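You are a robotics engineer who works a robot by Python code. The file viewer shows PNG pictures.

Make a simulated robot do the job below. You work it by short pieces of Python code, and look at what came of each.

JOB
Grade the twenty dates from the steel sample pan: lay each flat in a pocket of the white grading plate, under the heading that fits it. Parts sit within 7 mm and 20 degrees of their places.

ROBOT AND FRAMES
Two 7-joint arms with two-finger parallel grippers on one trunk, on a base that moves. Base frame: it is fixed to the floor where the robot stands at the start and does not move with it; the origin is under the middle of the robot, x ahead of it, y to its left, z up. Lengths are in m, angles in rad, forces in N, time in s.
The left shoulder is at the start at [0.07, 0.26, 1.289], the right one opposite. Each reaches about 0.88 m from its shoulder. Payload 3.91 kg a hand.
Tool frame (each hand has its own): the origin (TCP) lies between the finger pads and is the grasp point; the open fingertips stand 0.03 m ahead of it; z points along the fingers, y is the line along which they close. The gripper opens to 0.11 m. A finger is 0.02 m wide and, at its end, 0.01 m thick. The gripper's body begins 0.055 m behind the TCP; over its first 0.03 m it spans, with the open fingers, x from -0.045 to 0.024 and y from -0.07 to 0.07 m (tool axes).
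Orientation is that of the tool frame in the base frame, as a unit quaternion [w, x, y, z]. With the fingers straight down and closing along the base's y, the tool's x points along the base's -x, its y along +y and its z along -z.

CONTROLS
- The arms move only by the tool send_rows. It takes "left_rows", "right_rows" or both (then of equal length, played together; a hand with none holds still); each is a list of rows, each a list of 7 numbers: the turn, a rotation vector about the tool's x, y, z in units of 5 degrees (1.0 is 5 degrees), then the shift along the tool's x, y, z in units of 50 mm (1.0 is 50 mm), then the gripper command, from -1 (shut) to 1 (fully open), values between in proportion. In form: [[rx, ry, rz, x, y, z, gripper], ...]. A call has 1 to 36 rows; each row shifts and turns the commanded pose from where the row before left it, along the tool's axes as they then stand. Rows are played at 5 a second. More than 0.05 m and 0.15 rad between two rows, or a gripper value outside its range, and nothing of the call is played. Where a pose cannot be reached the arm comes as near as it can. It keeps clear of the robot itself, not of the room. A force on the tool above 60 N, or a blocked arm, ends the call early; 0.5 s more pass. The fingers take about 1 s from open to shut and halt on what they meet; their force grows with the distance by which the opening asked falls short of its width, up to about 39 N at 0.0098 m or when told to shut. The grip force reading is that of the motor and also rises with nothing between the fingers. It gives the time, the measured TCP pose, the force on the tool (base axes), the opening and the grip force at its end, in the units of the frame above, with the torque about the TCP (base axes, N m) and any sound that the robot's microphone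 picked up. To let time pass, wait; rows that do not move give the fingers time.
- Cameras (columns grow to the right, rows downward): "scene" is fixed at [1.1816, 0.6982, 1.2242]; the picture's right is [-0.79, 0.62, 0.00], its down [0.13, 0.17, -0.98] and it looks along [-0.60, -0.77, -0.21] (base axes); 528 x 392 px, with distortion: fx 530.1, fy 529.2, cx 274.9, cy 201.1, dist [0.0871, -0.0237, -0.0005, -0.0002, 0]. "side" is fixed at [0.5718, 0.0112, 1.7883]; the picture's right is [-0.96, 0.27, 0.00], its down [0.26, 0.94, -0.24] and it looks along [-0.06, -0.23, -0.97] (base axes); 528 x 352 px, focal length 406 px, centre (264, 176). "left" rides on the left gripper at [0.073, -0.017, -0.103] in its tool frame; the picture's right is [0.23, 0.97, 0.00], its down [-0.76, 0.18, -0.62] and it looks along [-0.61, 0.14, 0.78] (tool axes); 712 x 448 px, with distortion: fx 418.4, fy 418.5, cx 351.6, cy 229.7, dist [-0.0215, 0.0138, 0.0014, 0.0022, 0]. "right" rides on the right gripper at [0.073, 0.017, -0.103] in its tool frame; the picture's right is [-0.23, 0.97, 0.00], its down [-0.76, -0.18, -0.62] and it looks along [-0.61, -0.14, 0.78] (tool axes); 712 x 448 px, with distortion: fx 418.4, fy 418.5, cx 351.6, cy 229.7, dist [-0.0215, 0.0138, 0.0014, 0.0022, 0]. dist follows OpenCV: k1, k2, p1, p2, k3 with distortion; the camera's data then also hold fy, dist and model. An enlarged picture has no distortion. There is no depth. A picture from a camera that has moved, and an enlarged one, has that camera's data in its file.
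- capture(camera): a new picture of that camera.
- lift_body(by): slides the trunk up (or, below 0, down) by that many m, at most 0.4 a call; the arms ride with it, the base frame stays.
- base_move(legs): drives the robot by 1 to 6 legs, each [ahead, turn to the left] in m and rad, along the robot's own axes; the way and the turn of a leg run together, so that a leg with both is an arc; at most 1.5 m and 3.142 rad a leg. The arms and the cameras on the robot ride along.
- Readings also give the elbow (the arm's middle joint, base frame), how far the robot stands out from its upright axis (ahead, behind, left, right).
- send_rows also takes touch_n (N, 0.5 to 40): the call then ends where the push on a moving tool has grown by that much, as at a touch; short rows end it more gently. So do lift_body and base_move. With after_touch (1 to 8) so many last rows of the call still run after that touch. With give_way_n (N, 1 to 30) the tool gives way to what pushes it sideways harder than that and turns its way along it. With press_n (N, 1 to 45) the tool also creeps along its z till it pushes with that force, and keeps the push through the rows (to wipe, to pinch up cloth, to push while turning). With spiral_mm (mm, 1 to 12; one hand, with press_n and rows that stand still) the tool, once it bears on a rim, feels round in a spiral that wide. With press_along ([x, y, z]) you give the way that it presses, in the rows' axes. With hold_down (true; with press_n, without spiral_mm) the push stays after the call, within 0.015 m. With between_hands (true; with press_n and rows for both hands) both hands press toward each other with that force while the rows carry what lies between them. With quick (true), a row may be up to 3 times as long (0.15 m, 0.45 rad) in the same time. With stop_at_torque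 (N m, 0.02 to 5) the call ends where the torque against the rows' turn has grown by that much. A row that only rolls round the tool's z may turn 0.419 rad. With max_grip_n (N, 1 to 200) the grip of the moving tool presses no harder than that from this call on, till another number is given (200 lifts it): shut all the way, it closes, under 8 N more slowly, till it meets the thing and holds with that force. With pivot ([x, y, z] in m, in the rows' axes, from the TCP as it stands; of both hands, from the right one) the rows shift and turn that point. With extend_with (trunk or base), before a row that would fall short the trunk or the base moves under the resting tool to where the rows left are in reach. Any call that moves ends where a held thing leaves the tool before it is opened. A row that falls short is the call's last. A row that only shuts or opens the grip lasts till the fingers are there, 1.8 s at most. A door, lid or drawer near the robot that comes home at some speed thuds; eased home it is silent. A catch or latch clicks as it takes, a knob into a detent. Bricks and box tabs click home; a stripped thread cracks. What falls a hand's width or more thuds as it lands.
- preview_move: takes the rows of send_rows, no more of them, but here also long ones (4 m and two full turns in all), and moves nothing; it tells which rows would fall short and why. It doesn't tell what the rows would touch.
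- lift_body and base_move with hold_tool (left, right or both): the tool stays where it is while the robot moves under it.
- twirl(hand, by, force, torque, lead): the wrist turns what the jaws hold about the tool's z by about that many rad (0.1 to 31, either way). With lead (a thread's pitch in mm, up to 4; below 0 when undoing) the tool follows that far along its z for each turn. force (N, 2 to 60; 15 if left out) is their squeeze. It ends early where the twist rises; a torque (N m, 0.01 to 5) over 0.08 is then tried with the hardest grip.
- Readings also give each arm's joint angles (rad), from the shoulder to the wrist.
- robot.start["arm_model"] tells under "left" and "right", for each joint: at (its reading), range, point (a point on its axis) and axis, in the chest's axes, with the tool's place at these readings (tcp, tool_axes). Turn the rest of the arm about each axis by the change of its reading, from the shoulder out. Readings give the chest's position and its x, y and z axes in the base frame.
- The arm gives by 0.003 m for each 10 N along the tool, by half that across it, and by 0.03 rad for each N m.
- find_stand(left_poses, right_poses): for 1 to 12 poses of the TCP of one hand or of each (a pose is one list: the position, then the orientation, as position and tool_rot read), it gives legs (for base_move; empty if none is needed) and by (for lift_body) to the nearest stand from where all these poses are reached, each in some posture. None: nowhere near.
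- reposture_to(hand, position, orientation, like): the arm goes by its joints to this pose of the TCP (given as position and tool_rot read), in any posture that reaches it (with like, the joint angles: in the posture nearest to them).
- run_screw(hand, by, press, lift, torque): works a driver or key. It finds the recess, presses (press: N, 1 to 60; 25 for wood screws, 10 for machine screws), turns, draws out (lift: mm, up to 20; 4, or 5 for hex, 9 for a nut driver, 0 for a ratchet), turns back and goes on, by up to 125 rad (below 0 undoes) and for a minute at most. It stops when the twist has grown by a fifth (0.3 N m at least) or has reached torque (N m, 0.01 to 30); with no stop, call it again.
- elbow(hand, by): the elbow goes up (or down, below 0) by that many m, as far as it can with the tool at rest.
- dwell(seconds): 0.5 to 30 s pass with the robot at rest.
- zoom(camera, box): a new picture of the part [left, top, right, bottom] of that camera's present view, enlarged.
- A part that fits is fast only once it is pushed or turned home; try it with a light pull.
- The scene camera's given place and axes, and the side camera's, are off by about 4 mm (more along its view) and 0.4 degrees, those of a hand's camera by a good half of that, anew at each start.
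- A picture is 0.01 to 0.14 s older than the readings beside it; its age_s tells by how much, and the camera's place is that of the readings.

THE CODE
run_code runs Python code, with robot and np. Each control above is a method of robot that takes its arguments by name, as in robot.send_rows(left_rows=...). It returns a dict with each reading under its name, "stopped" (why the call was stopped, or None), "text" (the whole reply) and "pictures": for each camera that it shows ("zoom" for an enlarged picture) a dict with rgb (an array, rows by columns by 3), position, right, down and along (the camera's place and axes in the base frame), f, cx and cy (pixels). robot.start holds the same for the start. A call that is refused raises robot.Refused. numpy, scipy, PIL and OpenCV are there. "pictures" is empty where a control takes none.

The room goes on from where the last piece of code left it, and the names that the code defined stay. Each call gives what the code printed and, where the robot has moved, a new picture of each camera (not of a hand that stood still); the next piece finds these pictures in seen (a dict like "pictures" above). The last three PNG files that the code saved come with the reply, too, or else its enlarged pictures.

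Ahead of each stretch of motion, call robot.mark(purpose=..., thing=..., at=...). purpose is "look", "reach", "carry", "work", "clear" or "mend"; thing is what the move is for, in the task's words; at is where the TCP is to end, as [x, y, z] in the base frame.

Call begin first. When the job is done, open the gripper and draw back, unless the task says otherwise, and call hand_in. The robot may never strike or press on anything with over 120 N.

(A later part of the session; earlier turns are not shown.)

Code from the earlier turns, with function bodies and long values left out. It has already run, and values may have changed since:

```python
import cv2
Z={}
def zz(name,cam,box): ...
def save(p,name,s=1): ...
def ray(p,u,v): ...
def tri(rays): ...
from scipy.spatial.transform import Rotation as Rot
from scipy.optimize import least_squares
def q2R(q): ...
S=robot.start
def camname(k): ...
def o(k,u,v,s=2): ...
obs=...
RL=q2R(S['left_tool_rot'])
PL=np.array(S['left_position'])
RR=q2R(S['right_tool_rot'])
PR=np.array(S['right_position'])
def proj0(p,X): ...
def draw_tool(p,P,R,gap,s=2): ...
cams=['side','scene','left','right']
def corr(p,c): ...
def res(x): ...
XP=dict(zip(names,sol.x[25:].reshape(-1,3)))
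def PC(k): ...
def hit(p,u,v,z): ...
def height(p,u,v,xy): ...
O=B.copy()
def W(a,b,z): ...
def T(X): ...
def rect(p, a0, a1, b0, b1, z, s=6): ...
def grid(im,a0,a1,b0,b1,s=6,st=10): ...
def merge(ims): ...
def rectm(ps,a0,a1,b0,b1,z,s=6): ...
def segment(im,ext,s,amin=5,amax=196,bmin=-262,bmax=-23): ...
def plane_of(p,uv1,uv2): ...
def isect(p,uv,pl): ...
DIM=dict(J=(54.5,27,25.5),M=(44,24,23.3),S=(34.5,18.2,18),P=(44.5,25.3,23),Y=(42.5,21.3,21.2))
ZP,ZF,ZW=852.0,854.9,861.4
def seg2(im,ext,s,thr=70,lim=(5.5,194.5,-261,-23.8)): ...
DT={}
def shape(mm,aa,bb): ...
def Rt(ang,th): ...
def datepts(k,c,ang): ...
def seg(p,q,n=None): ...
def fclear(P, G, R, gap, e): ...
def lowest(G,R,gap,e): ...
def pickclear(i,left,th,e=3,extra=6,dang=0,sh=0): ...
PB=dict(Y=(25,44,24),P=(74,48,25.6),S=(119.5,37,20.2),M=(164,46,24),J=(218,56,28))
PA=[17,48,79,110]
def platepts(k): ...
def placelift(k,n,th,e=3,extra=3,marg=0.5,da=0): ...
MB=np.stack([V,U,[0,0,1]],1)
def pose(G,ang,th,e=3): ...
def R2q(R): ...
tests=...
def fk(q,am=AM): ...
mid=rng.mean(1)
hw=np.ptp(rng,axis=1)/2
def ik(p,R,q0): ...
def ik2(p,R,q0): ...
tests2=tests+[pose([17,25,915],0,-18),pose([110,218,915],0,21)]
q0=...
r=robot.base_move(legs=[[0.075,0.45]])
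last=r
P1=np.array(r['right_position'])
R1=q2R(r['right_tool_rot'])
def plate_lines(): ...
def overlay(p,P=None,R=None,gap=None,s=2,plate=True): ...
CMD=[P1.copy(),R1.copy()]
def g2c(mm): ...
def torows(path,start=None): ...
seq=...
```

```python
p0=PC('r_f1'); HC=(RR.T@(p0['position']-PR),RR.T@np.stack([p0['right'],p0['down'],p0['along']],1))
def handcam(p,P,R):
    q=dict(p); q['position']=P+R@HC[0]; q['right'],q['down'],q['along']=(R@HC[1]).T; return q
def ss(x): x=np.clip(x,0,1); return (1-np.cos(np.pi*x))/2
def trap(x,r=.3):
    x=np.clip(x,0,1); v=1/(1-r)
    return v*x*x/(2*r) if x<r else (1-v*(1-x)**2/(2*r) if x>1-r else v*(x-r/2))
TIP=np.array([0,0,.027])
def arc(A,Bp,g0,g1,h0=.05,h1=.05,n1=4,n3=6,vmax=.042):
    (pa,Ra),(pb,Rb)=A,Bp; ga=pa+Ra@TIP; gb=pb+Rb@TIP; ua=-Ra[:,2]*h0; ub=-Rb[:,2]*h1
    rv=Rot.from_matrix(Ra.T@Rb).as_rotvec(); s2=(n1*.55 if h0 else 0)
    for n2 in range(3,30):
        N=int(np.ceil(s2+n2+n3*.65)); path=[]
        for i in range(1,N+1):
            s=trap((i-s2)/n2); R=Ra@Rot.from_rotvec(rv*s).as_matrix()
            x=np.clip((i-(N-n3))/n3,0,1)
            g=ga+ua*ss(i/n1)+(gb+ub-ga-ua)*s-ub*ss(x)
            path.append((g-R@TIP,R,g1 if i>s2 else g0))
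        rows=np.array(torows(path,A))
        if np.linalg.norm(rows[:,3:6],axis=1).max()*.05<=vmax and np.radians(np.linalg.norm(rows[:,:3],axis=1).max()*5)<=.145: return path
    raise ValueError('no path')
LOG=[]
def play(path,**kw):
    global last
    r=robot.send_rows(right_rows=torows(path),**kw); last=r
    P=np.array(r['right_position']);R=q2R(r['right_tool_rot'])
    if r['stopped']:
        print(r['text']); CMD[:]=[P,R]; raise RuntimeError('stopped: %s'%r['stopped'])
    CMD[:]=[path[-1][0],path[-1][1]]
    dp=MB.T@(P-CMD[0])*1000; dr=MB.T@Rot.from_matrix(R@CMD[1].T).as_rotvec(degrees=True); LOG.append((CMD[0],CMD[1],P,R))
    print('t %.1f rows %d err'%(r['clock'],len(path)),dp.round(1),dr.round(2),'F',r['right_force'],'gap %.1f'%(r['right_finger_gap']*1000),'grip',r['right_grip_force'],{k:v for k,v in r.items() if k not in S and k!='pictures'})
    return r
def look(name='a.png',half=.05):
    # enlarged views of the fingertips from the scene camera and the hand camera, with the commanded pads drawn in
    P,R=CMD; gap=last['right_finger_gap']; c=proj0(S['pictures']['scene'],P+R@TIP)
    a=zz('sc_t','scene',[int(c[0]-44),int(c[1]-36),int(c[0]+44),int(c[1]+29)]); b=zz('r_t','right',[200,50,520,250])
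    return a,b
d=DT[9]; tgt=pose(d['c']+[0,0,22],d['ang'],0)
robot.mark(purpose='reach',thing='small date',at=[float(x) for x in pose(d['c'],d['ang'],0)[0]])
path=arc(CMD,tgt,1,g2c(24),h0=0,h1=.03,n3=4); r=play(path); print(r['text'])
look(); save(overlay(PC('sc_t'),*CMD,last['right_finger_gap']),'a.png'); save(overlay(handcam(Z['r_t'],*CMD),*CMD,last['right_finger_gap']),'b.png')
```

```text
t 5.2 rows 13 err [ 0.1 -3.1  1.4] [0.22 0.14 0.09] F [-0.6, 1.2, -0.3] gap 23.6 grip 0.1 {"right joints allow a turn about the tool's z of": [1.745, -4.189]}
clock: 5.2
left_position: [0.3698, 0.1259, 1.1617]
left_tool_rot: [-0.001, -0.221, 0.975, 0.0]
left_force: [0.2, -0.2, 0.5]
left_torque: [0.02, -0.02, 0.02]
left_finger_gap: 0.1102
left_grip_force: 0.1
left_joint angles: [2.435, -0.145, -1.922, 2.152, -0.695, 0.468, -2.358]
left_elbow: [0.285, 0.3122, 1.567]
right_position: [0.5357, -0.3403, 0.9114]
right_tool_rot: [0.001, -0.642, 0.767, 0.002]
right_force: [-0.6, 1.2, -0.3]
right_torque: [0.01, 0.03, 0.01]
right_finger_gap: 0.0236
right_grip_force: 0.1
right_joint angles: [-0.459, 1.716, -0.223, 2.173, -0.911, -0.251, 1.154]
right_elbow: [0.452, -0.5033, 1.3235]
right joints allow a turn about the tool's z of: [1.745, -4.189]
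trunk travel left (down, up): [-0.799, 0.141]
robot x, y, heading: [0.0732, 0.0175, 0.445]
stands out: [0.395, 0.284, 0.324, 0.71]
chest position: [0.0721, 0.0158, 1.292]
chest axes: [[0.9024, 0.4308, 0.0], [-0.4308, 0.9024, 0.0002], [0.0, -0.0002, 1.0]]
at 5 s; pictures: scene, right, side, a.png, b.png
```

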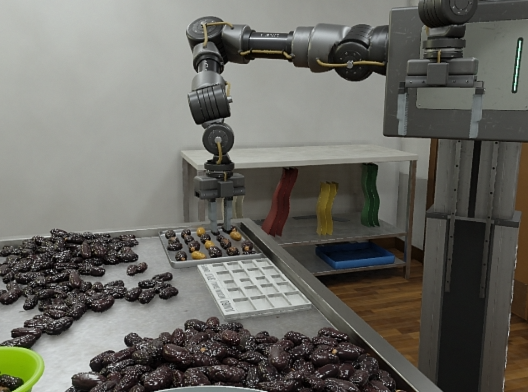

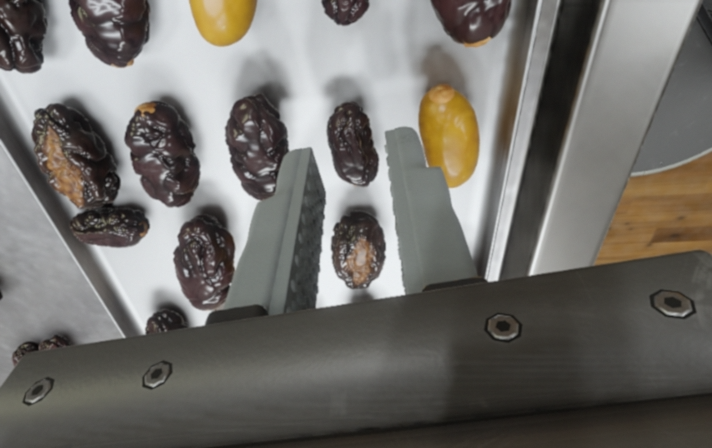

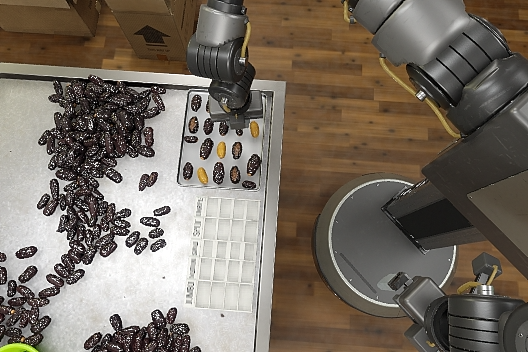

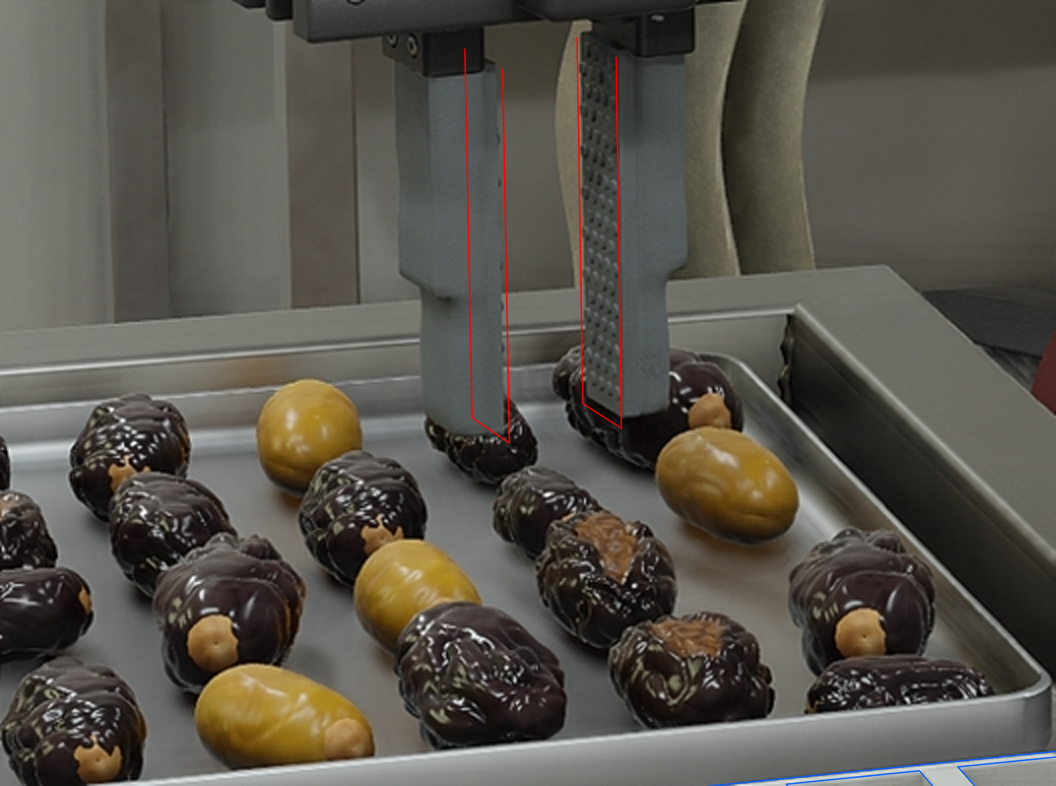

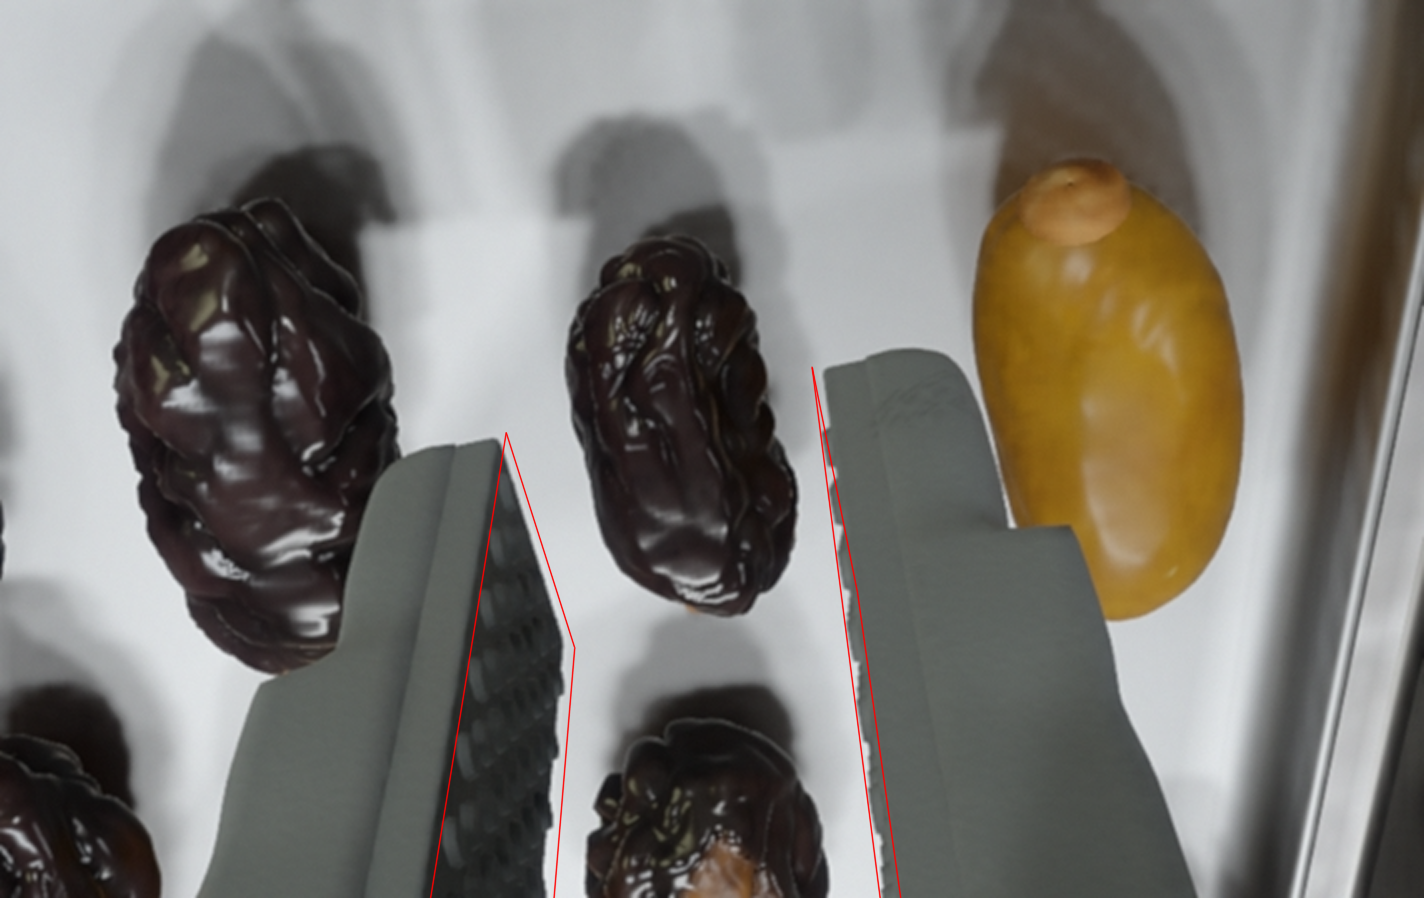

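```python
Z['r_t0']=Z['r_t'];Z['sc_t0']=Z['sc_t'];P2=np.array(last['right_position']);R2=q2R(last['right_tool_rot'])
zz('r_w0','right',[10,0,600,330])
obs['g0a'].append(o('r_b1',54,153));obs['g0b'].append(o('r_b1',108,64));obs['g1a'].append(o('r_b1',228,274));obs['g1b'].append(o('r_b1',286,191));obs['g2a'].append(o('r_b1',403,395));obs['g2b'].append(o('r_b1',463,319));obs['spot'].append(o('r_b1',1139,436))
obs['g3a']=[o('r_b1',530,483),o('s_pl2',153,71),o('sc_pl',252,649,3)];obs['g3b']=[o('r_b1',592,411),o('s_pl2',255,79),o('sc_pl',397,634,3)]
obs['stemY2'].append(o('r_t0',1075,201))
st_of={'r_pan':0,'r_pl':0,'r_f1':0,'r_f2':0,'r_b1':1,'r_t0':2,'r_w0':2}
TP=[(PR,RR,.11),(P1,R1,.11),(P2,R2,.0237),(PL,RL,.11)]
def M_(p):
    U_,_,Vt=np.linalg.svd(np.stack([p['right'],p['down'],p['along']],1));return U_@Vt
Mn=Rot.from_matrix([TP[i][1].T@M_(Z[k]) for i,k in enumerate(['r_pl','r_b1','r_t0'])]).mean().as_matrix(); pn=np.array([.073,.017,-.103])
fin=[(3,1,-1,o('sc_lf',311,698)),(3,-1,-1,o('sc_lf',248,703)),(3,-1,1,o('sc_lf',686,743)),(0,1,-1,o('sc_rf',394,704)),(0,-1,-1,o('sc_rf',328,708)),(0,-1,1,o('sc_rf',589,729)),
(0,1,-1,o('r_f1',987,60)),(0,-1,-1,o('r_f1',1095,268)),(0,1,1,o('r_f2',464,90)),(0,-1,1,o('r_f2',460,342)),
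(1,-1,-1,o('sc_b1',240,683)),(1,1,-1,o('sc_b1',306,674)),(1,-1,1,o('sc_b1',792,708)),
(2,1,-1,o('r_t0',499,438)),(2,-1,-1,o('r_t0',563,655)),(2,1,1,o('r_t0',825,369)),(2,-1,-1,o('sc_t0',503,433)),(2,-1,1,o('sc_t0',622,417)),(2,1,1,o('sc_t0',587,398))]
lin=[(0,-1,-1,o('r_f1',855,825)),(0,-1,1,o('r_f2',792,856)),(0,1,1,o('r_f2',1060,812))]
names=list(obs); top=[n for n in names if not n.startswith('s')]
X0=np.array([tri([ray(PC(k),u,v) for k,u,v in obs[n]])[0] for n in names])
def unpack(x):
    C={c:x[6*i:6*i+6] for i,c in enumerate(cams)}
    tp=[(TP[i][0]+x[24+6*i:27+6*i],Rot.from_rotvec(x[27+6*i:30+6*i]).as_matrix()@TP[i][1],TP[i][2]) for i in range(4)]
    hc=(pn+Mn@C['right'][3:],Mn@Rot.from_rotvec(C['right'][:3]).as_matrix())
    return C,tp,hc,x[48],x[49],x[50:].reshape(-1,3)
used={k for l in obs.values() for k,_,_ in l}|{f[3][0] for f in fin}
def res2(x):
    C,tp,hc,zt,dl,X=unpack(x); r=[];P={}
    for k in used:
        if k in st_of:
            p_,R_,_=tp[st_of[k]];q=dict(Z[k]);q['position']=p_+R_@hc[0];q['right'],q['down'],q['along']=(R_@hc[1]).T;P[k]=q
        else: P[k]=corr(Z[k],C[camname(k)])
    for c in cams: r+=list(C[c]/(np.array([.005,.005,.005,.003,.003,.008])*(1 if c in('side','scene') else .65)))
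    for i in range(4): r+=list(x[24+6*i:30+6*i]/np.array([.0007]*3+[.002]*3))
    for i,k in enumerate(['r_pl','r_b1','r_t0']):
        r+=list((tp[i][0]+tp[i][1]@pn-Z[k]['position'])/.0007); r+=list(Rot.from_matrix(tp[i][1]@Mn@M_(Z[k]).T).as_rotvec()/.002)
    def e(k,Xp,u,v,sig):
        p=P[k]; d=np.linalg.norm(Xp-p['position']); return list((proj0(p,Xp)-[u,v])*d/p['f']/sig)
    for n,Xp in zip(names,X):
        for k,u,v in obs[n]: r+=e(k,Xp,u,v,.0008 if n.startswith('stem') else .0003)
        if n in top: r.append((Xp[2]-zt)/.0001)
    fp=lambda i,sx,sy,z:tp[i][0]+tp[i][1]@np.array([.01*sx,sy*(tp[i][2]/2+dl),z])
    for i,sx,sy,(k,u,v) in fin: r+=e(k,fp(i,sx,sy,.03),u,v,.0002 if k[0]=='r' else .0005)
    for i,sx,sy,(k,u,v) in lin:
        a,b=proj0(P[k],fp(i,sx,sy,.03)),proj0(P[k],fp(i,sx,sy,-.04)); t=(b-a)/np.linalg.norm(b-a); w=np.array([u,v])-a; r.append((t[0]*w[1]-t[1]*w[0])*0.11/P[k]['f']/.0003)
    return np.array(r)
sol2=least_squares(res2,np.r_[np.zeros(48),0.8614,.0008,X0.ravel()],x_scale=0.001)
C2,tp2,hc2,zt2,dl2,X2=unpack(sol2.x); print(sol2.cost,len(sol2.fun),C2,zt2,dl2)
for n,X in zip(names,X2):
    if n in 'ABCD' or n[0]=='s': print(n,T(X),T(XP[n]))
print('tool now - cmd',MB.T@(tp2[2][0]-CMD[0])*1000,MB.T@Rot.from_matrix(tp2[2][1]@CMD[1].T).as_rotvec(degrees=True))
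print('reading offs',sol2.x[24:48].reshape(4,6)*1000)
HC=hc2
def draw_dates(im,p,items,s=2,off=np.zeros(3)):
    for d in items:
        Q=datepts(d['k'],d['c']+off,d['ang']); X=O+(Q/1000)@MB.T
        if ((X-p['position'])@p['along']).min()<.02: continue
        h=cv2.convexHull(np.round(proj0(p,X)*s*16).astype(np.int32)); cv2.polylines(im,[h],True,(0,255,0),1,cv2.LINE_AA,4)
    return im
off=MB.T@(X2[names.index('B')]-XP['B'])*1000
p=handcam(Z['r_w0'],*tp2[2][:2]); save(draw_dates(overlay(p,*tp2[2]),p,DT.values(),off=off),'a.png')
```

```text
53.015432162991864 225 {'side': array([ 0.0019,  0.0009, -0.0013, -0.0003, -0.0018,  0.0007]), 'scene': array([-0.0057, -0.0033, -0.0073,  0.0009, -0.0014, -0.0047]), 'left': array([ 0.0028, -0.0008,  0.    ,  0.0009, -0.0011,  0.0002]), 'right': array([ 0.0058, -0.0015, -0.0027, -0.0005, -0.0003,  0.0036])} 0.8615519197223311 0.0010089798531647239
A [150.2701   1.7032   0.8615] [150.1057   0.7151   0.8614]
B [-0.1962  1.0476  0.8615] [0.     0.     0.8613]
C [150.5839 250.1797   0.8615] [150.2633 248.8795   0.8613]
D [  0.0099 249.5052   0.8615] [ -0.1576 248.2042   0.8614]
stemY4 [130.4343 -29.1387   0.8654] [130.3031 -30.1005   0.8653]
stemY2 [  31.0469 -189.2719    0.8657] [  30.996  -189.5999    0.8675]
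stemY1 [  96.7332 -248.8617    0.8656] [  96.5324 -248.9027    0.867 ]
spot [ 64.4659 261.4625   0.8503] [ 64.1402 260.3107   0.8503]
tool now - cmd [-0.4045 -3.2191  0.9051] [0.2586 0.0927 0.0917]
reading offs [[-0.0593 -0.3361  0.1396  0.6569  0.0963 -2.4587]
 [-0.0136  0.2129  0.1008 -0.4195  0.6794  1.5064]
 [-0.5197  0.0115 -0.4949  0.445  -1.0179  0.0206]
 [-0.3494  0.3416  0.3533  0.2121  0.0797  0.0289]]
at 5 s; pictures: a.png
```

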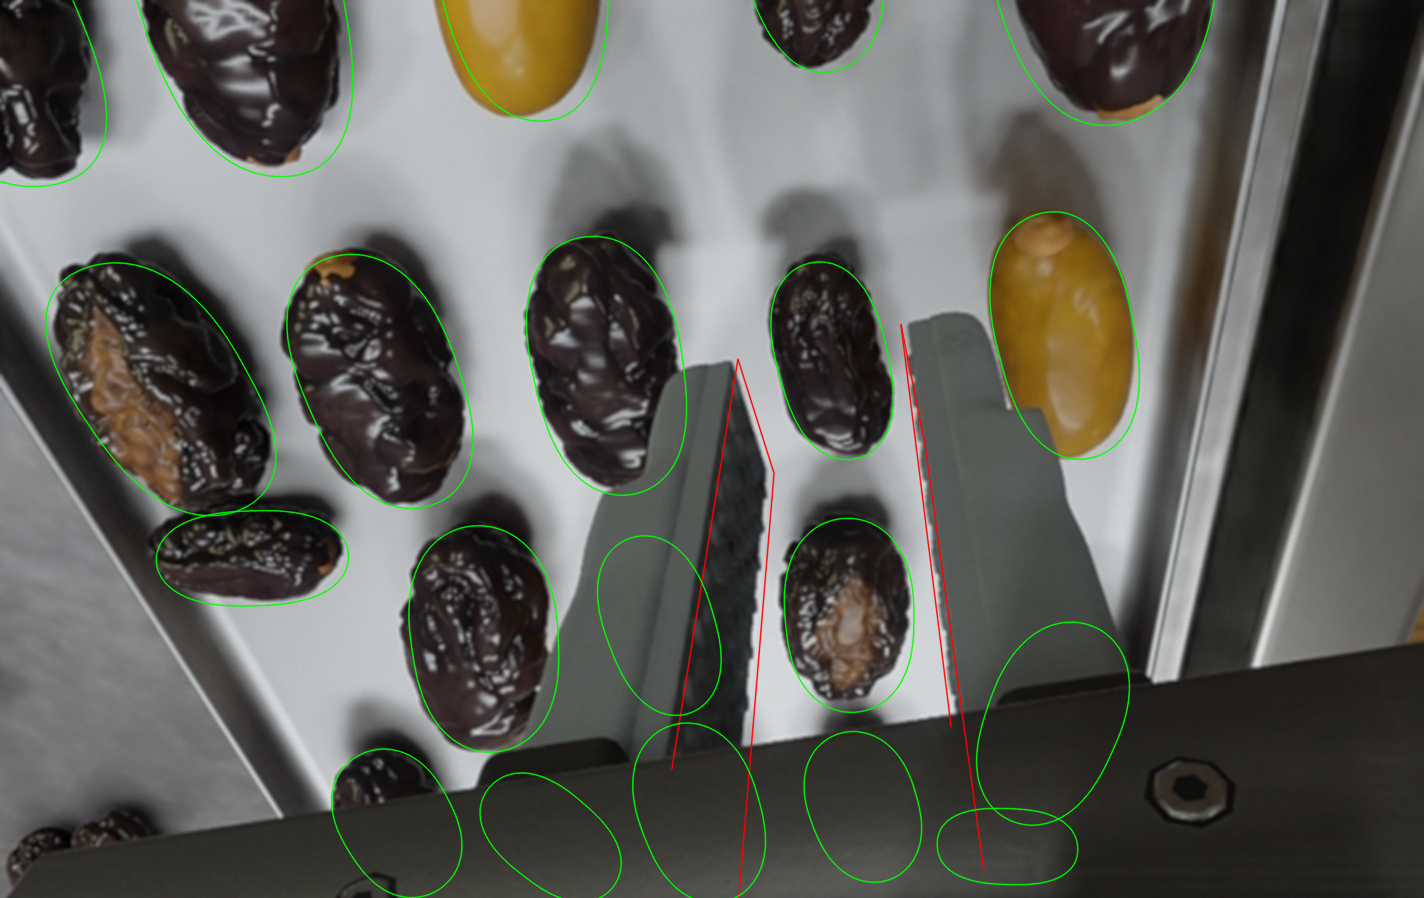

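```python
CC=C2; O=X2[names.index('B')].copy(); O[2]=0; ZW=861.5; ZF=855.0
CMD[:]=[tp2[2][0],tp2[2][1]]
def line(A,Bp,g,n):
    rv=Rot.from_matrix(A[1].T@Bp[1]).as_rotvec(); out=[]; d=Bp[0]-A[0]; ax=Bp[1][:,2]; dz=ax*(d@ax)
    for i in range(1,n+1):
        s=ss(i/n); sl=ss(i/max(1,n/2)); out.append((A[0]+dz*s+(d-dz)*sl,A[1]@Rot.from_rotvec(rv*sl).as_matrix(),g))
    return out
d=DT[9]; play(line(CMD,pose(d['c'],d['ang'],0),g2c(24),4))
def show(items=(),meas=False):
    look(); P,R=CMD; g=last['right_finger_gap']+.002
    a=overlay(PC('sc_t'),P,R,g,plate=False); p=handcam(Z['r_t'],P,R); b=draw_dates(overlay(p,P,R,g),p,items)
    save(np.hstack([cv2.resize(a,None,fx=600/a.shape[0],fy=600/a.shape[0],interpolation=cv2.INTER_AREA),cv2.resize(b,None,fx=600/b.shape[0],fy=600/b.shape[0],interpolation=cv2.INTER_AREA)]),'a.png')
show([DT[i] for i in (6,7,9)])
```

```text
t 6.5 rows 4 err [ 0.4  1.7 -1.5] [-0.3   0.17 -0.07] F [0.5, -0.8, -0.3] gap 23.6 grip 0.0 {"right joints allow a turn about the tool's z of": [1.745, -4.189]}
at 7 s; pictures: scene, right, side, a.png
```

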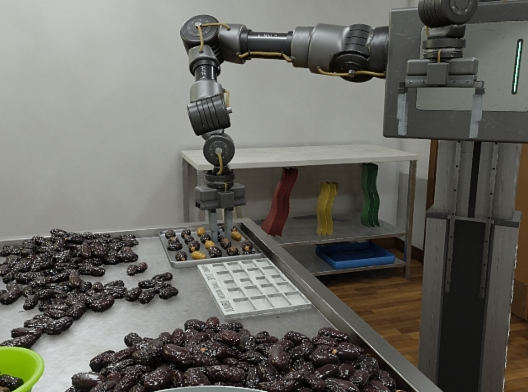

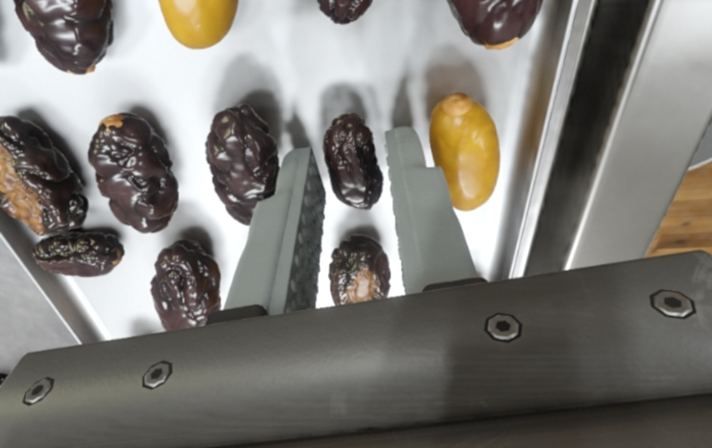

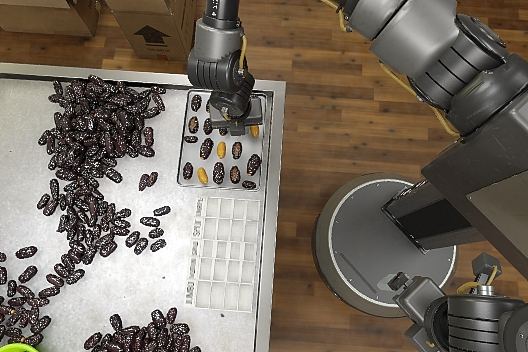

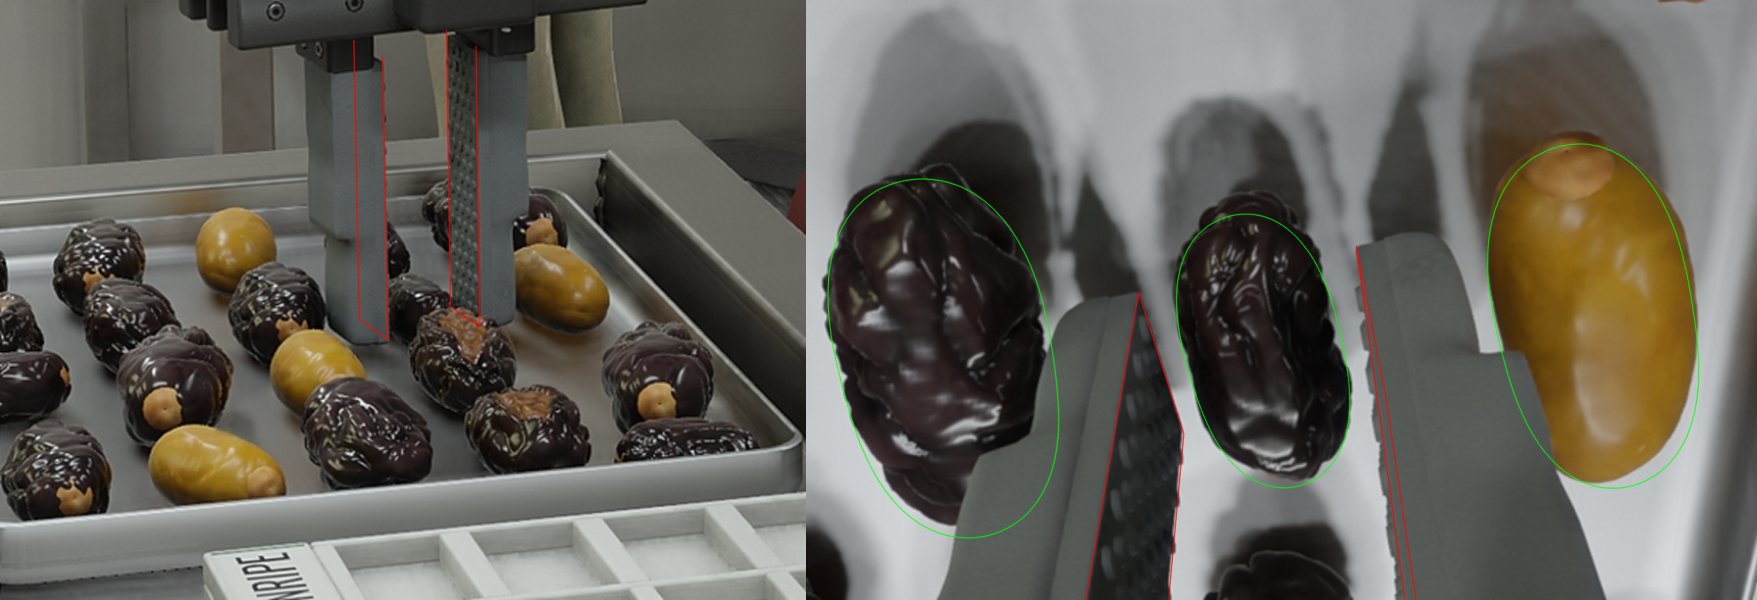

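```python
LOG[0]=(tp2[2][0],tp2[2][1])+LOG[0][2:]
def refit(n=30):
    L=LOG[-n:]; c=np.mean([l[0] for l in L],0)
    def f(x):
        Q=Rot.from_rotvec(x[3:]).as_matrix()
        return np.concatenate([np.r_[(Q@(a-c)+c+x[:3]-P)/.001,Rot.from_matrix(Q@Ra@R.T).as_rotvec()/.003] for a,Ra,P,R in L])
    x=least_squares(f,np.zeros(6),x_scale=.001,loss='soft_l1',f_scale=1.5).x; Q=Rot.from_rotvec(x[3:]).as_matrix()
    LOG[:]=[(Q@(a-c)+c+x[:3],Q@Ra,P,R) for a,Ra,P,R in LOG]; CMD[:]=[Q@(CMD[0]-c)+c+x[:3],Q@CMD[1]]
def play(path,log=True,**kw):
    global last
    r=robot.send_rows(right_rows=torows(path),**kw); last=r
    P=np.array(r['right_position']);R=q2R(r['right_tool_rot'])
    if r['stopped']:
        print(r['text']); CMD[:]=[P,R]; LOG.clear(); raise RuntimeError('stopped: %s'%r['stopped'])
    CMD[:]=[path[-1][0],path[-1][1]]
    pc=r['pictures'].get('right') or robot.capture(camera='right')['pictures']['right']
    Rc=M_(pc)@Mn.T; R=Rot.from_matrix([R,Rc]).mean().as_matrix(); P=(P+pc['position']-R@pn)/2
    dp=MB.T@(P-CMD[0])*1000; dr=MB.T@Rot.from_matrix(R@CMD[1].T).as_rotvec(degrees=True); r['P'],r['R']=P,R
    print('t %.1f rows %d err'%(r['clock'],len(path)),dp.round(1),dr.round(2),'F',r['right_force'],'gap %.1f'%(r['right_finger_gap']*1000),'grip',r['right_grip_force'],{k:v for k,v in r.items() if k not in S and k not in('pictures','P','R') and 'allow' not in k})
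    if log: LOG.append((CMD[0],CMD[1],P,R)); refit()
    return r
refit()
def fl(p): return [float(x) for x in p]
def pocket(k,n,lift): return np.array([PA[n],PB[k][0],ZF+DIM[k][2]/2+lift])
play([(CMD[0],CMD[1],-1)],log=False,max_grip_n=8)
assert .012<last['right_finger_gap']<.021
robot.mark(purpose='carry',thing='small date',at=fl(pose(pocket('S',3,2),0,0)[0]))
play(arc(CMD,pose(pocket('S',3,16),0,0),-1,-1,h0=.045,h1=.028,n3=4)); print(last['right_joint angles'],last['chest position'])
show([dict(k='S',c=pocket('S',3,16),ang=0)])
```

```text
t 7.9 rows 1 err [-0.   0.6  0.2] [-0.15 -0.05 -0.18] F [0.7, 0.2, 0.3] gap 14.4 grip 13.1 {'left_mean force': [-0.04, 0.2, 0.05], 'right_mean force': [-0.01, -0.13, 0.75]}
t 10.8 rows 15 err [ -3.8 -27.1  29. ] [ 0.24 -0.01  0.8 ] F [0.2, 0.3, -0.6] gap 14.4 grip 7.2 {'right hand out of reach, approached as far as the arm can': 'row 11 (row 11: joint 1, 2 at its end (1 is at the shoulder); short by 0.018 m and 0.017 rad)'}
[-1.159, 2.559, 0.4, 1.883, -0.593, 0.082, 1.906] [0.0736, 0.0155, 1.2892]
at 11 s; pictures: scene, right, side, a.png
```

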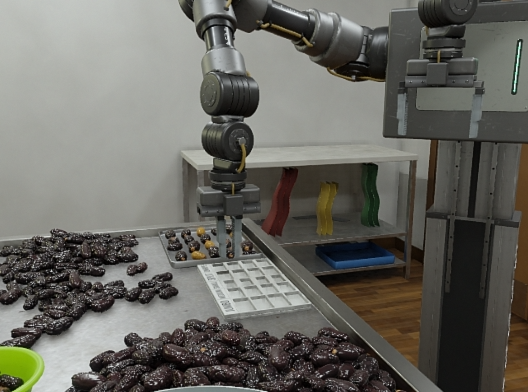

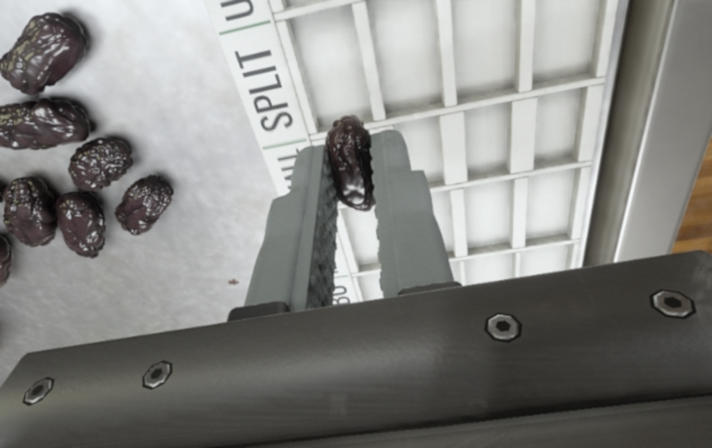

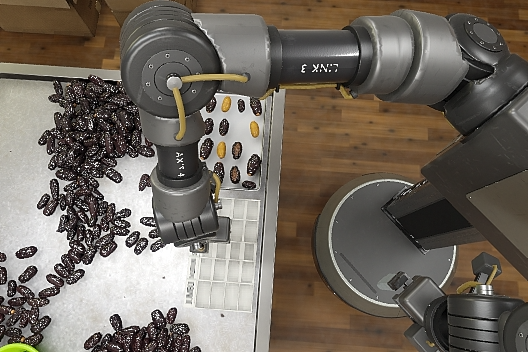

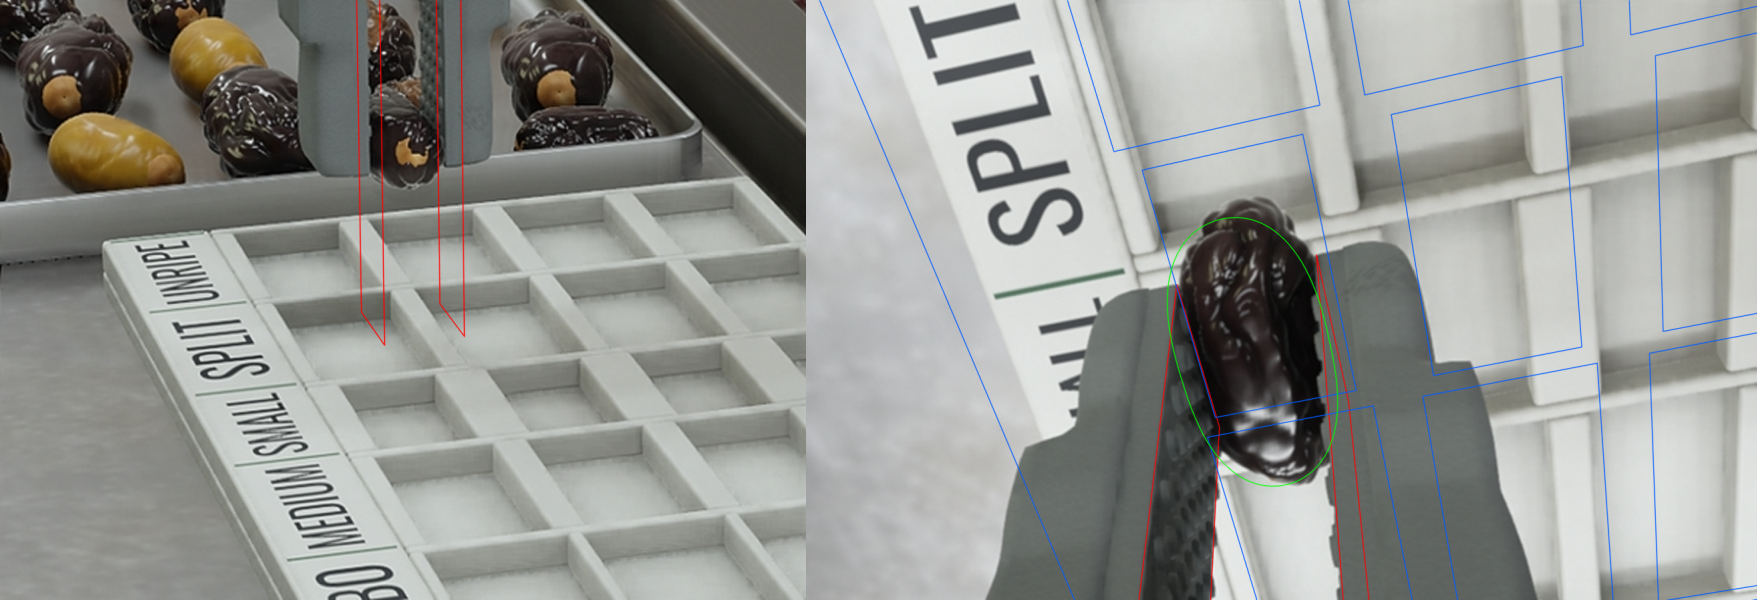

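```python
print(last['text'])
LOG.clear(); CMD[:]=[last['P'],last['R']]
qn=np.array(last['right_joint angles']); Rb=Rot.from_euler('z',.445).as_matrix()
for dz in (.08,.11,.135):
    bp=np.array([.0735,.0165,1.289+dz]); print('dz',dz)
    for p,R in tests2:
        q,e=ik2(Rb.T@(p-bp),Rb.T@R,np.array([1.3,.8,-1.5,1.8,-.5,0,1.5]));print(q.round(2),round(e,3),'elbow',(Rb@fk(q)[2][3]).round(2))
bp=np.array([.0735,.0165,1.289+.11])
for tg in [pose([110,119.5,990],0,0),pose([110,60,990],0,0),pose([110,0,990],0,0)]:
    q,e=ik2(Rb.T@(tg[0]-bp),Rb.T@tg[1],np.array([1.3,.8,-1.5,1.8,-.5,0,1.5])); print(q,e)
    for s in np.linspace(0,1,7):
        a,b,_=fk(qn+(q-qn)*s); print('  ',T(bp+Rb@a).round(3),(Rb@b)[:,2].round(2))
```

```text
clock: 10.8
left_position: [0.3701, 0.1258, 1.1617]
left_tool_rot: [-0.001, -0.221, 0.975, 0.001]
left_force: [-1.0, 0.5, -0.5]
left_torque: [-0.03, -0.01, 0.01]
left_finger_gap: 0.1102
left_grip_force: 0.0
left_joint angles: [2.44, -0.141, -1.92, 2.15, -0.695, 0.476, -2.358]
left_elbow: [0.2822, 0.3115, 1.5675]
right_position: [0.6638, -0.1046, 0.9357]
right_tool_rot: [0.002, -0.582, 0.813, 0.001]
right_force: [0.2, 0.3, -0.6]
right_torque: [-0.02, -0.01, 0.0]
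right_finger_gap: 0.0144
right_grip_force: 7.2
right_joint angles: [-1.159, 2.559, 0.4, 1.883, -0.593, 0.082, 1.906]
right_elbow: [0.6111, -0.2331, 1.3948]
right hand out of reach, approached as far as the arm can: row 11 (row 11: joint 1, 2 at its end (1 is at the shoulder); short by 0.018 m and 0.017 rad)
right joints allow a turn about the tool's z of: [1.047, -4.887]
trunk travel left (down, up): [-0.799, 0.141]
robot x, y, heading: [0.0732, 0.0175, 0.445]
stands out: [0.538, 0.284, 0.324, 0.539]
chest position: [0.0736, 0.0155, 1.2892]
chest axes: [[0.9025, 0.4308, -0.0002], [-0.4308, 0.9025, 0.0004], [0.0003, -0.0002, 1.0]]
dz 0.08
[ 1.34  0.32 -2.13  0.72 -1.06  0.65  1.3 ] 0.007 elbow [ 0.53 -0.14 -0.1 ]
[ 1.33  0.44 -1.93  1.52 -1.09 -0.19  1.85] 0.003 elbow [ 0.54 -0.18 -0.1 ]
[ 1.37  0.41 -2.12  1.81 -1.19 -0.58  2.23] 0.006 elbow [ 0.54 -0.17 -0.09]
[ 1.28  0.74 -2.14  2.12 -1.2  -0.83  2.2 ] 0.011 elbow [ 0.53 -0.3  -0.1 ]
[ 0.59  1.45 -1.39  1.78 -1.03 -0.04  0.76] 0.003 elbow [ 0.38 -0.52 -0.06]
[ 0.13  1.51 -1.    1.77 -0.52 -0.47  0.89] 0.0 elbow [ 0.36 -0.53 -0.05]
[ 0.09  1.55 -1.06  1.94 -0.53 -0.51  1.08] 0.0 elbow [ 0.35 -0.54 -0.03]
[-0.28  1.13 -0.28  2.03 -0.78 -0.45  2.57] 0.004 elbow [ 0.3  -0.52 -0.17]
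[ 0.76  1.27 -1.3   1.52 -1.05 -0.19  2.54] 0.004 elbow [ 0.42 -0.48 -0.09]
[ 0.79  1.22 -1.39  1.81 -0.91 -0.51  0.73] 0.002 elbow [ 0.43 -0.46 -0.11]
[ 1.09  1.2  -1.73  1.38 -1.06  0.23  1.16] 0.002 elbow [ 0.45 -0.45 -0.08]
[ 1.11  1.21 -1.78  2.23 -1.11 -0.83  1.54] 0.008 elbow [ 0.45 -0.45 -0.08]
[ 1.46  0.69 -2.28  2.25 -1.22 -0.76  2.36] 0.013 elbow [ 0.54 -0.27 -0.05]
[ 1.43  0.39 -2.11  0.89 -1.09  0.61  1.36] 0.005 elbow [ 0.55 -0.16 -0.07]
dz 0.11
[ 1.28  0.25 -2.23  0.58 -0.98  0.75  1.3 ] 0.012 elbow [ 0.52 -0.12 -0.13]
[ 1.24  0.43 -1.88  1.43 -1.08 -0.23  1.77] 0.003 elbow [ 0.53 -0.18 -0.12]
[ 1.26  0.42 -2.04  1.72 -1.18 -0.64  2.13] 0.006 elbow [ 0.53 -0.18 -0.12]
[ 1.13  0.77 -2.01  2.03 -1.17 -0.88  2.05] 0.01 elbow [ 0.51 -0.31 -0.14]
[ 0.55  1.39 -1.41  1.7  -0.98 -0.04  0.73] 0.002 elbow [ 0.38 -0.51 -0.08]
[ 0.11  1.44 -1.01  1.69 -0.48 -0.47  0.84] 0.0 elbow [ 0.36 -0.53 -0.07]
[ 0.07  1.48 -1.07  1.86 -0.5  -0.51  1.03] 0.0 elbow [ 0.35 -0.53 -0.06]
[-0.3   1.02 -0.23  1.93 -0.81 -0.46  2.45] 0.003 elbow [ 0.28 -0.51 -0.2 ]
[ 0.64  1.22 -1.19  1.43 -1.02 -0.21  2.47] 0.003 elbow [ 0.42 -0.47 -0.12]
[ 0.67  1.17 -1.3   1.73 -0.85 -0.53  0.65] 0.001 elbow [ 0.42 -0.46 -0.13]
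[ 1.    1.15 -1.69  1.29 -1.02  0.23  1.13] 0.002 elbow [ 0.46 -0.44 -0.1 ]
[ 0.89  1.2  -1.61  2.15 -1.03 -0.87  1.4 ] 0.006 elbow [ 0.44 -0.46 -0.11]
[ 1.34  0.72 -2.19  2.16 -1.21 -0.81  2.26] 0.012 elbow [ 0.53 -0.29 -0.09]
[ 1.36  0.34 -2.12  0.77 -1.08  0.63  1.31] 0.006 elbow [ 0.54 -0.14 -0.09]
dz 0.135
[ 1.23  0.2  -2.37  0.5  -0.83  0.86  1.4 ] 0.018 elbow [ 0.51 -0.1  -0.15]
[ 1.17  0.42 -1.83  1.34 -1.07 -0.26  1.7 ] 0.003 elbow [ 0.52 -0.18 -0.15]
[ 1.16  0.44 -1.96  1.64 -1.17 -0.69  2.02] 0.006 elbow [ 0.52 -0.19 -0.15]
[ 0.99  0.79 -1.86  1.94 -1.13 -0.92  1.9 ] 0.008 elbow [ 0.49 -0.33 -0.16]
[ 0.51  1.34 -1.41  1.63 -0.94 -0.05  0.69] 0.002 elbow [ 0.39 -0.5  -0.1 ]
[ 0.1   1.38 -1.01  1.62 -0.44 -0.46  0.79] 0.0 elbow [ 0.36 -0.52 -0.1 ]
[ 0.06  1.42 -1.07  1.79 -0.47 -0.51  0.99] 0.0 elbow [ 0.35 -0.53 -0.08]
[-0.3   0.93 -0.2   1.85 -0.81 -0.46  2.34] 0.002 elbow [ 0.27 -0.49 -0.23]
[ 0.55  1.16 -1.1   1.35 -1.01 -0.23  2.4 ] 0.003 elbow [ 0.41 -0.46 -0.14]
[ 0.58  1.13 -1.24  1.66 -0.8  -0.53  0.58] 0.001 elbow [ 0.42 -0.45 -0.15]
[ 0.93  1.1  -1.67  1.2  -0.99  0.24  1.09] 0.002 elbow [ 0.46 -0.43 -0.12]
[ 0.71  1.18 -1.46  2.07 -0.95 -0.89  1.28] 0.004 elbow [ 0.43 -0.46 -0.13]
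[ 1.22  0.75 -2.09  2.08 -1.19 -0.85  2.15] 0.011 elbow [ 0.52 -0.3  -0.12]
[ 1.31  0.29 -2.17  0.65 -1.04  0.69  1.29] 0.009 elbow [ 0.53 -0.13 -0.11]
[ 1.5678  0.7694 -2.0134  1.7106 -1.1301 -0.062   1.7144] 0.0026942721347642516
   [105.999  93.85    1.046] [ 0.  0. -1.]
   [235.452 -84.162   1.136] [ 0.2  -0.12 -0.97]
   [ 224.302 -217.03     1.114] [ 0.17 -0.09 -0.98]
   [ 161.527 -210.629    1.017] [ 0.06  0.1  -0.99]
   [103.98  -93.766   0.949] [-0.08  0.26 -0.96]
   [77.062 36.158  0.952] [-0.15  0.22 -0.96]
   [110.003 119.501   1.017] [ 0.  0. -1.]
[ 1.5554  0.9288 -1.9984  1.8352 -1.1464 -0.1204  1.6692] 0.0029821459561046246
   [105.999  93.85    1.046] [ 0.  0. -1.]
   [231.27  -78.599   1.14 ] [ 0.2  -0.13 -0.97]
   [ 223.467 -214.308    1.131] [ 0.18 -0.13 -0.98]
   [ 164.234 -226.271    1.045] [ 0.08  0.03 -1.  ]
   [ 109.42  -131.943    0.975] [-0.04  0.19 -0.98]
   [ 83.287 -16.003   0.966] [-0.11  0.19 -0.98]
   [110.005  60.001   1.017] [ 0.  0. -1.]
[ 1.5243  1.0946 -1.9626  1.9264 -1.1685 -0.1667  1.5886] 0.0034619708990119395
   [105.999  93.85    1.046] [ 0.  0. -1.]
   [228.5   -72.394   1.143] [ 0.2  -0.15 -0.97]
   [ 225.608 -211.923    1.149] [ 0.2  -0.17 -0.97]
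   [ 170.518 -244.401    1.075] [ 0.11 -0.04 -0.99]
   [ 118.013 -174.732    1.002] [-0.    0.11 -0.99]
   [ 91.705 -72.706   0.982] [-0.07  0.14 -0.99]
   [110.006   0.      1.017] [ 0.  0. -1.]
at 11 s; pictures: none, as the robot has not moved
```

```python
tg=pose([110,119.5,985],0,0)
robot.mark(purpose='mend',thing='small date',at=fl(tg[0]))
r=robot.lift_body(by=0.09); print(r['right_position'],r['right_finger_gap'],r['stopped'])
bp=np.array([.0735,.0165,1.289+.09])
q,e=ik2(Rb.T@(tg[0]-bp),Rb.T@tg[1],np.array([1.3,.8,-1.5,1.8,-.5,0,1.5])); print(q)
try:
    r=robot.reposture_to(hand='right',position=fl(tg[0]),orientation=fl(R2q(tg[1])),like=fl(q)); print(r['text'])
except robot.Refused as ex: print('refused',ex)
```

```text
[0.6634, -0.1033, 1.0254] 0.0144 None
[ 1.614   0.7725 -2.0342  1.7368 -1.1379 -0.0388  1.7352]
refused it found no way there; nothing moved
at 12 s; pictures: scene, right, left, side
```

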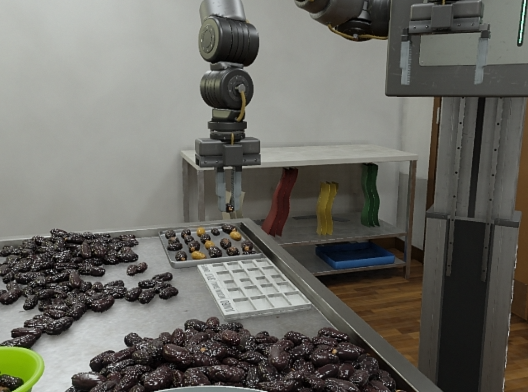

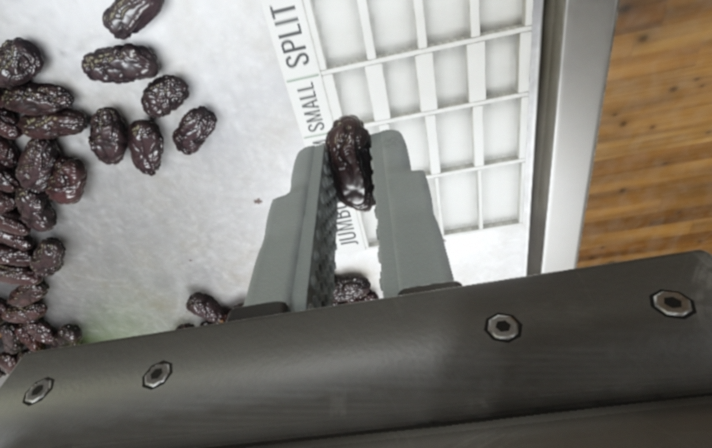

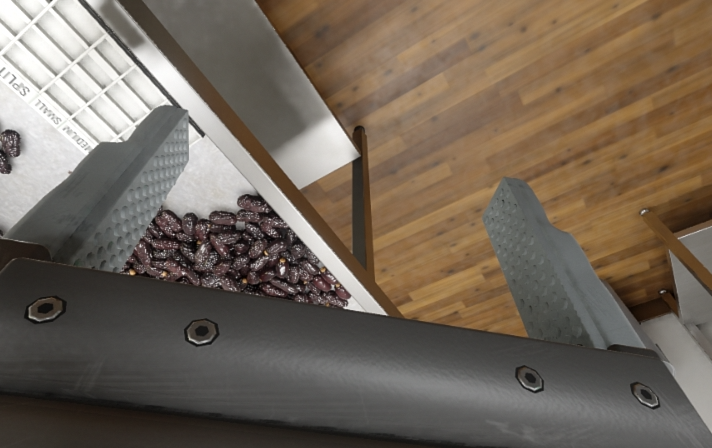

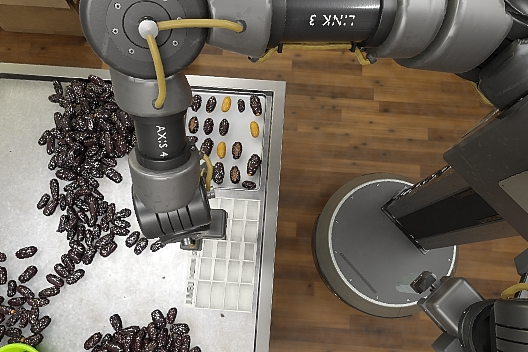

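```python
qn=np.array(r['right_joint angles']); p_s=np.array(r['right_position'])
for b in (-40,-70,-100,-130):
    tg=pose([130,b,990],0,0); q,e=ik2(Rb.T@(tg[0]-bp),Rb.T@tg[1],np.array([1.3,.8,-1.5,1.8,-.5,0,1.5]))
    Ps=np.array([bp+Rb@fk(qn+(q-qn)*s)[0] for s in np.linspace(0,1,31)]); dd=tg[0]-p_s; t=((Ps-p_s)@dd/(dd@dd)).clip(0,1)
    print(b,q.round(2),'dev',np.linalg.norm(Ps-p_s-t[:,None]*dd,axis=1).max().round(3),'minz',Ps[:,2].min().round(3))
```

```text
-40 [ 1.58  1.21 -1.96  1.93 -1.21 -0.13  1.48] dev 0.247 minz 0.985
-70 [ 1.54  1.3  -1.91  1.95 -1.23 -0.14  1.41] dev 0.232 minz 0.996
-100 [ 1.47  1.38 -1.83  1.96 -1.25 -0.15  1.34] dev 0.219 minz 1.005
-130 [ 1.33  1.46 -1.68  1.96 -1.26 -0.15  1.27] dev 0.206 minz 1.013
at 12 s; pictures: none, as the robot has not moved
```

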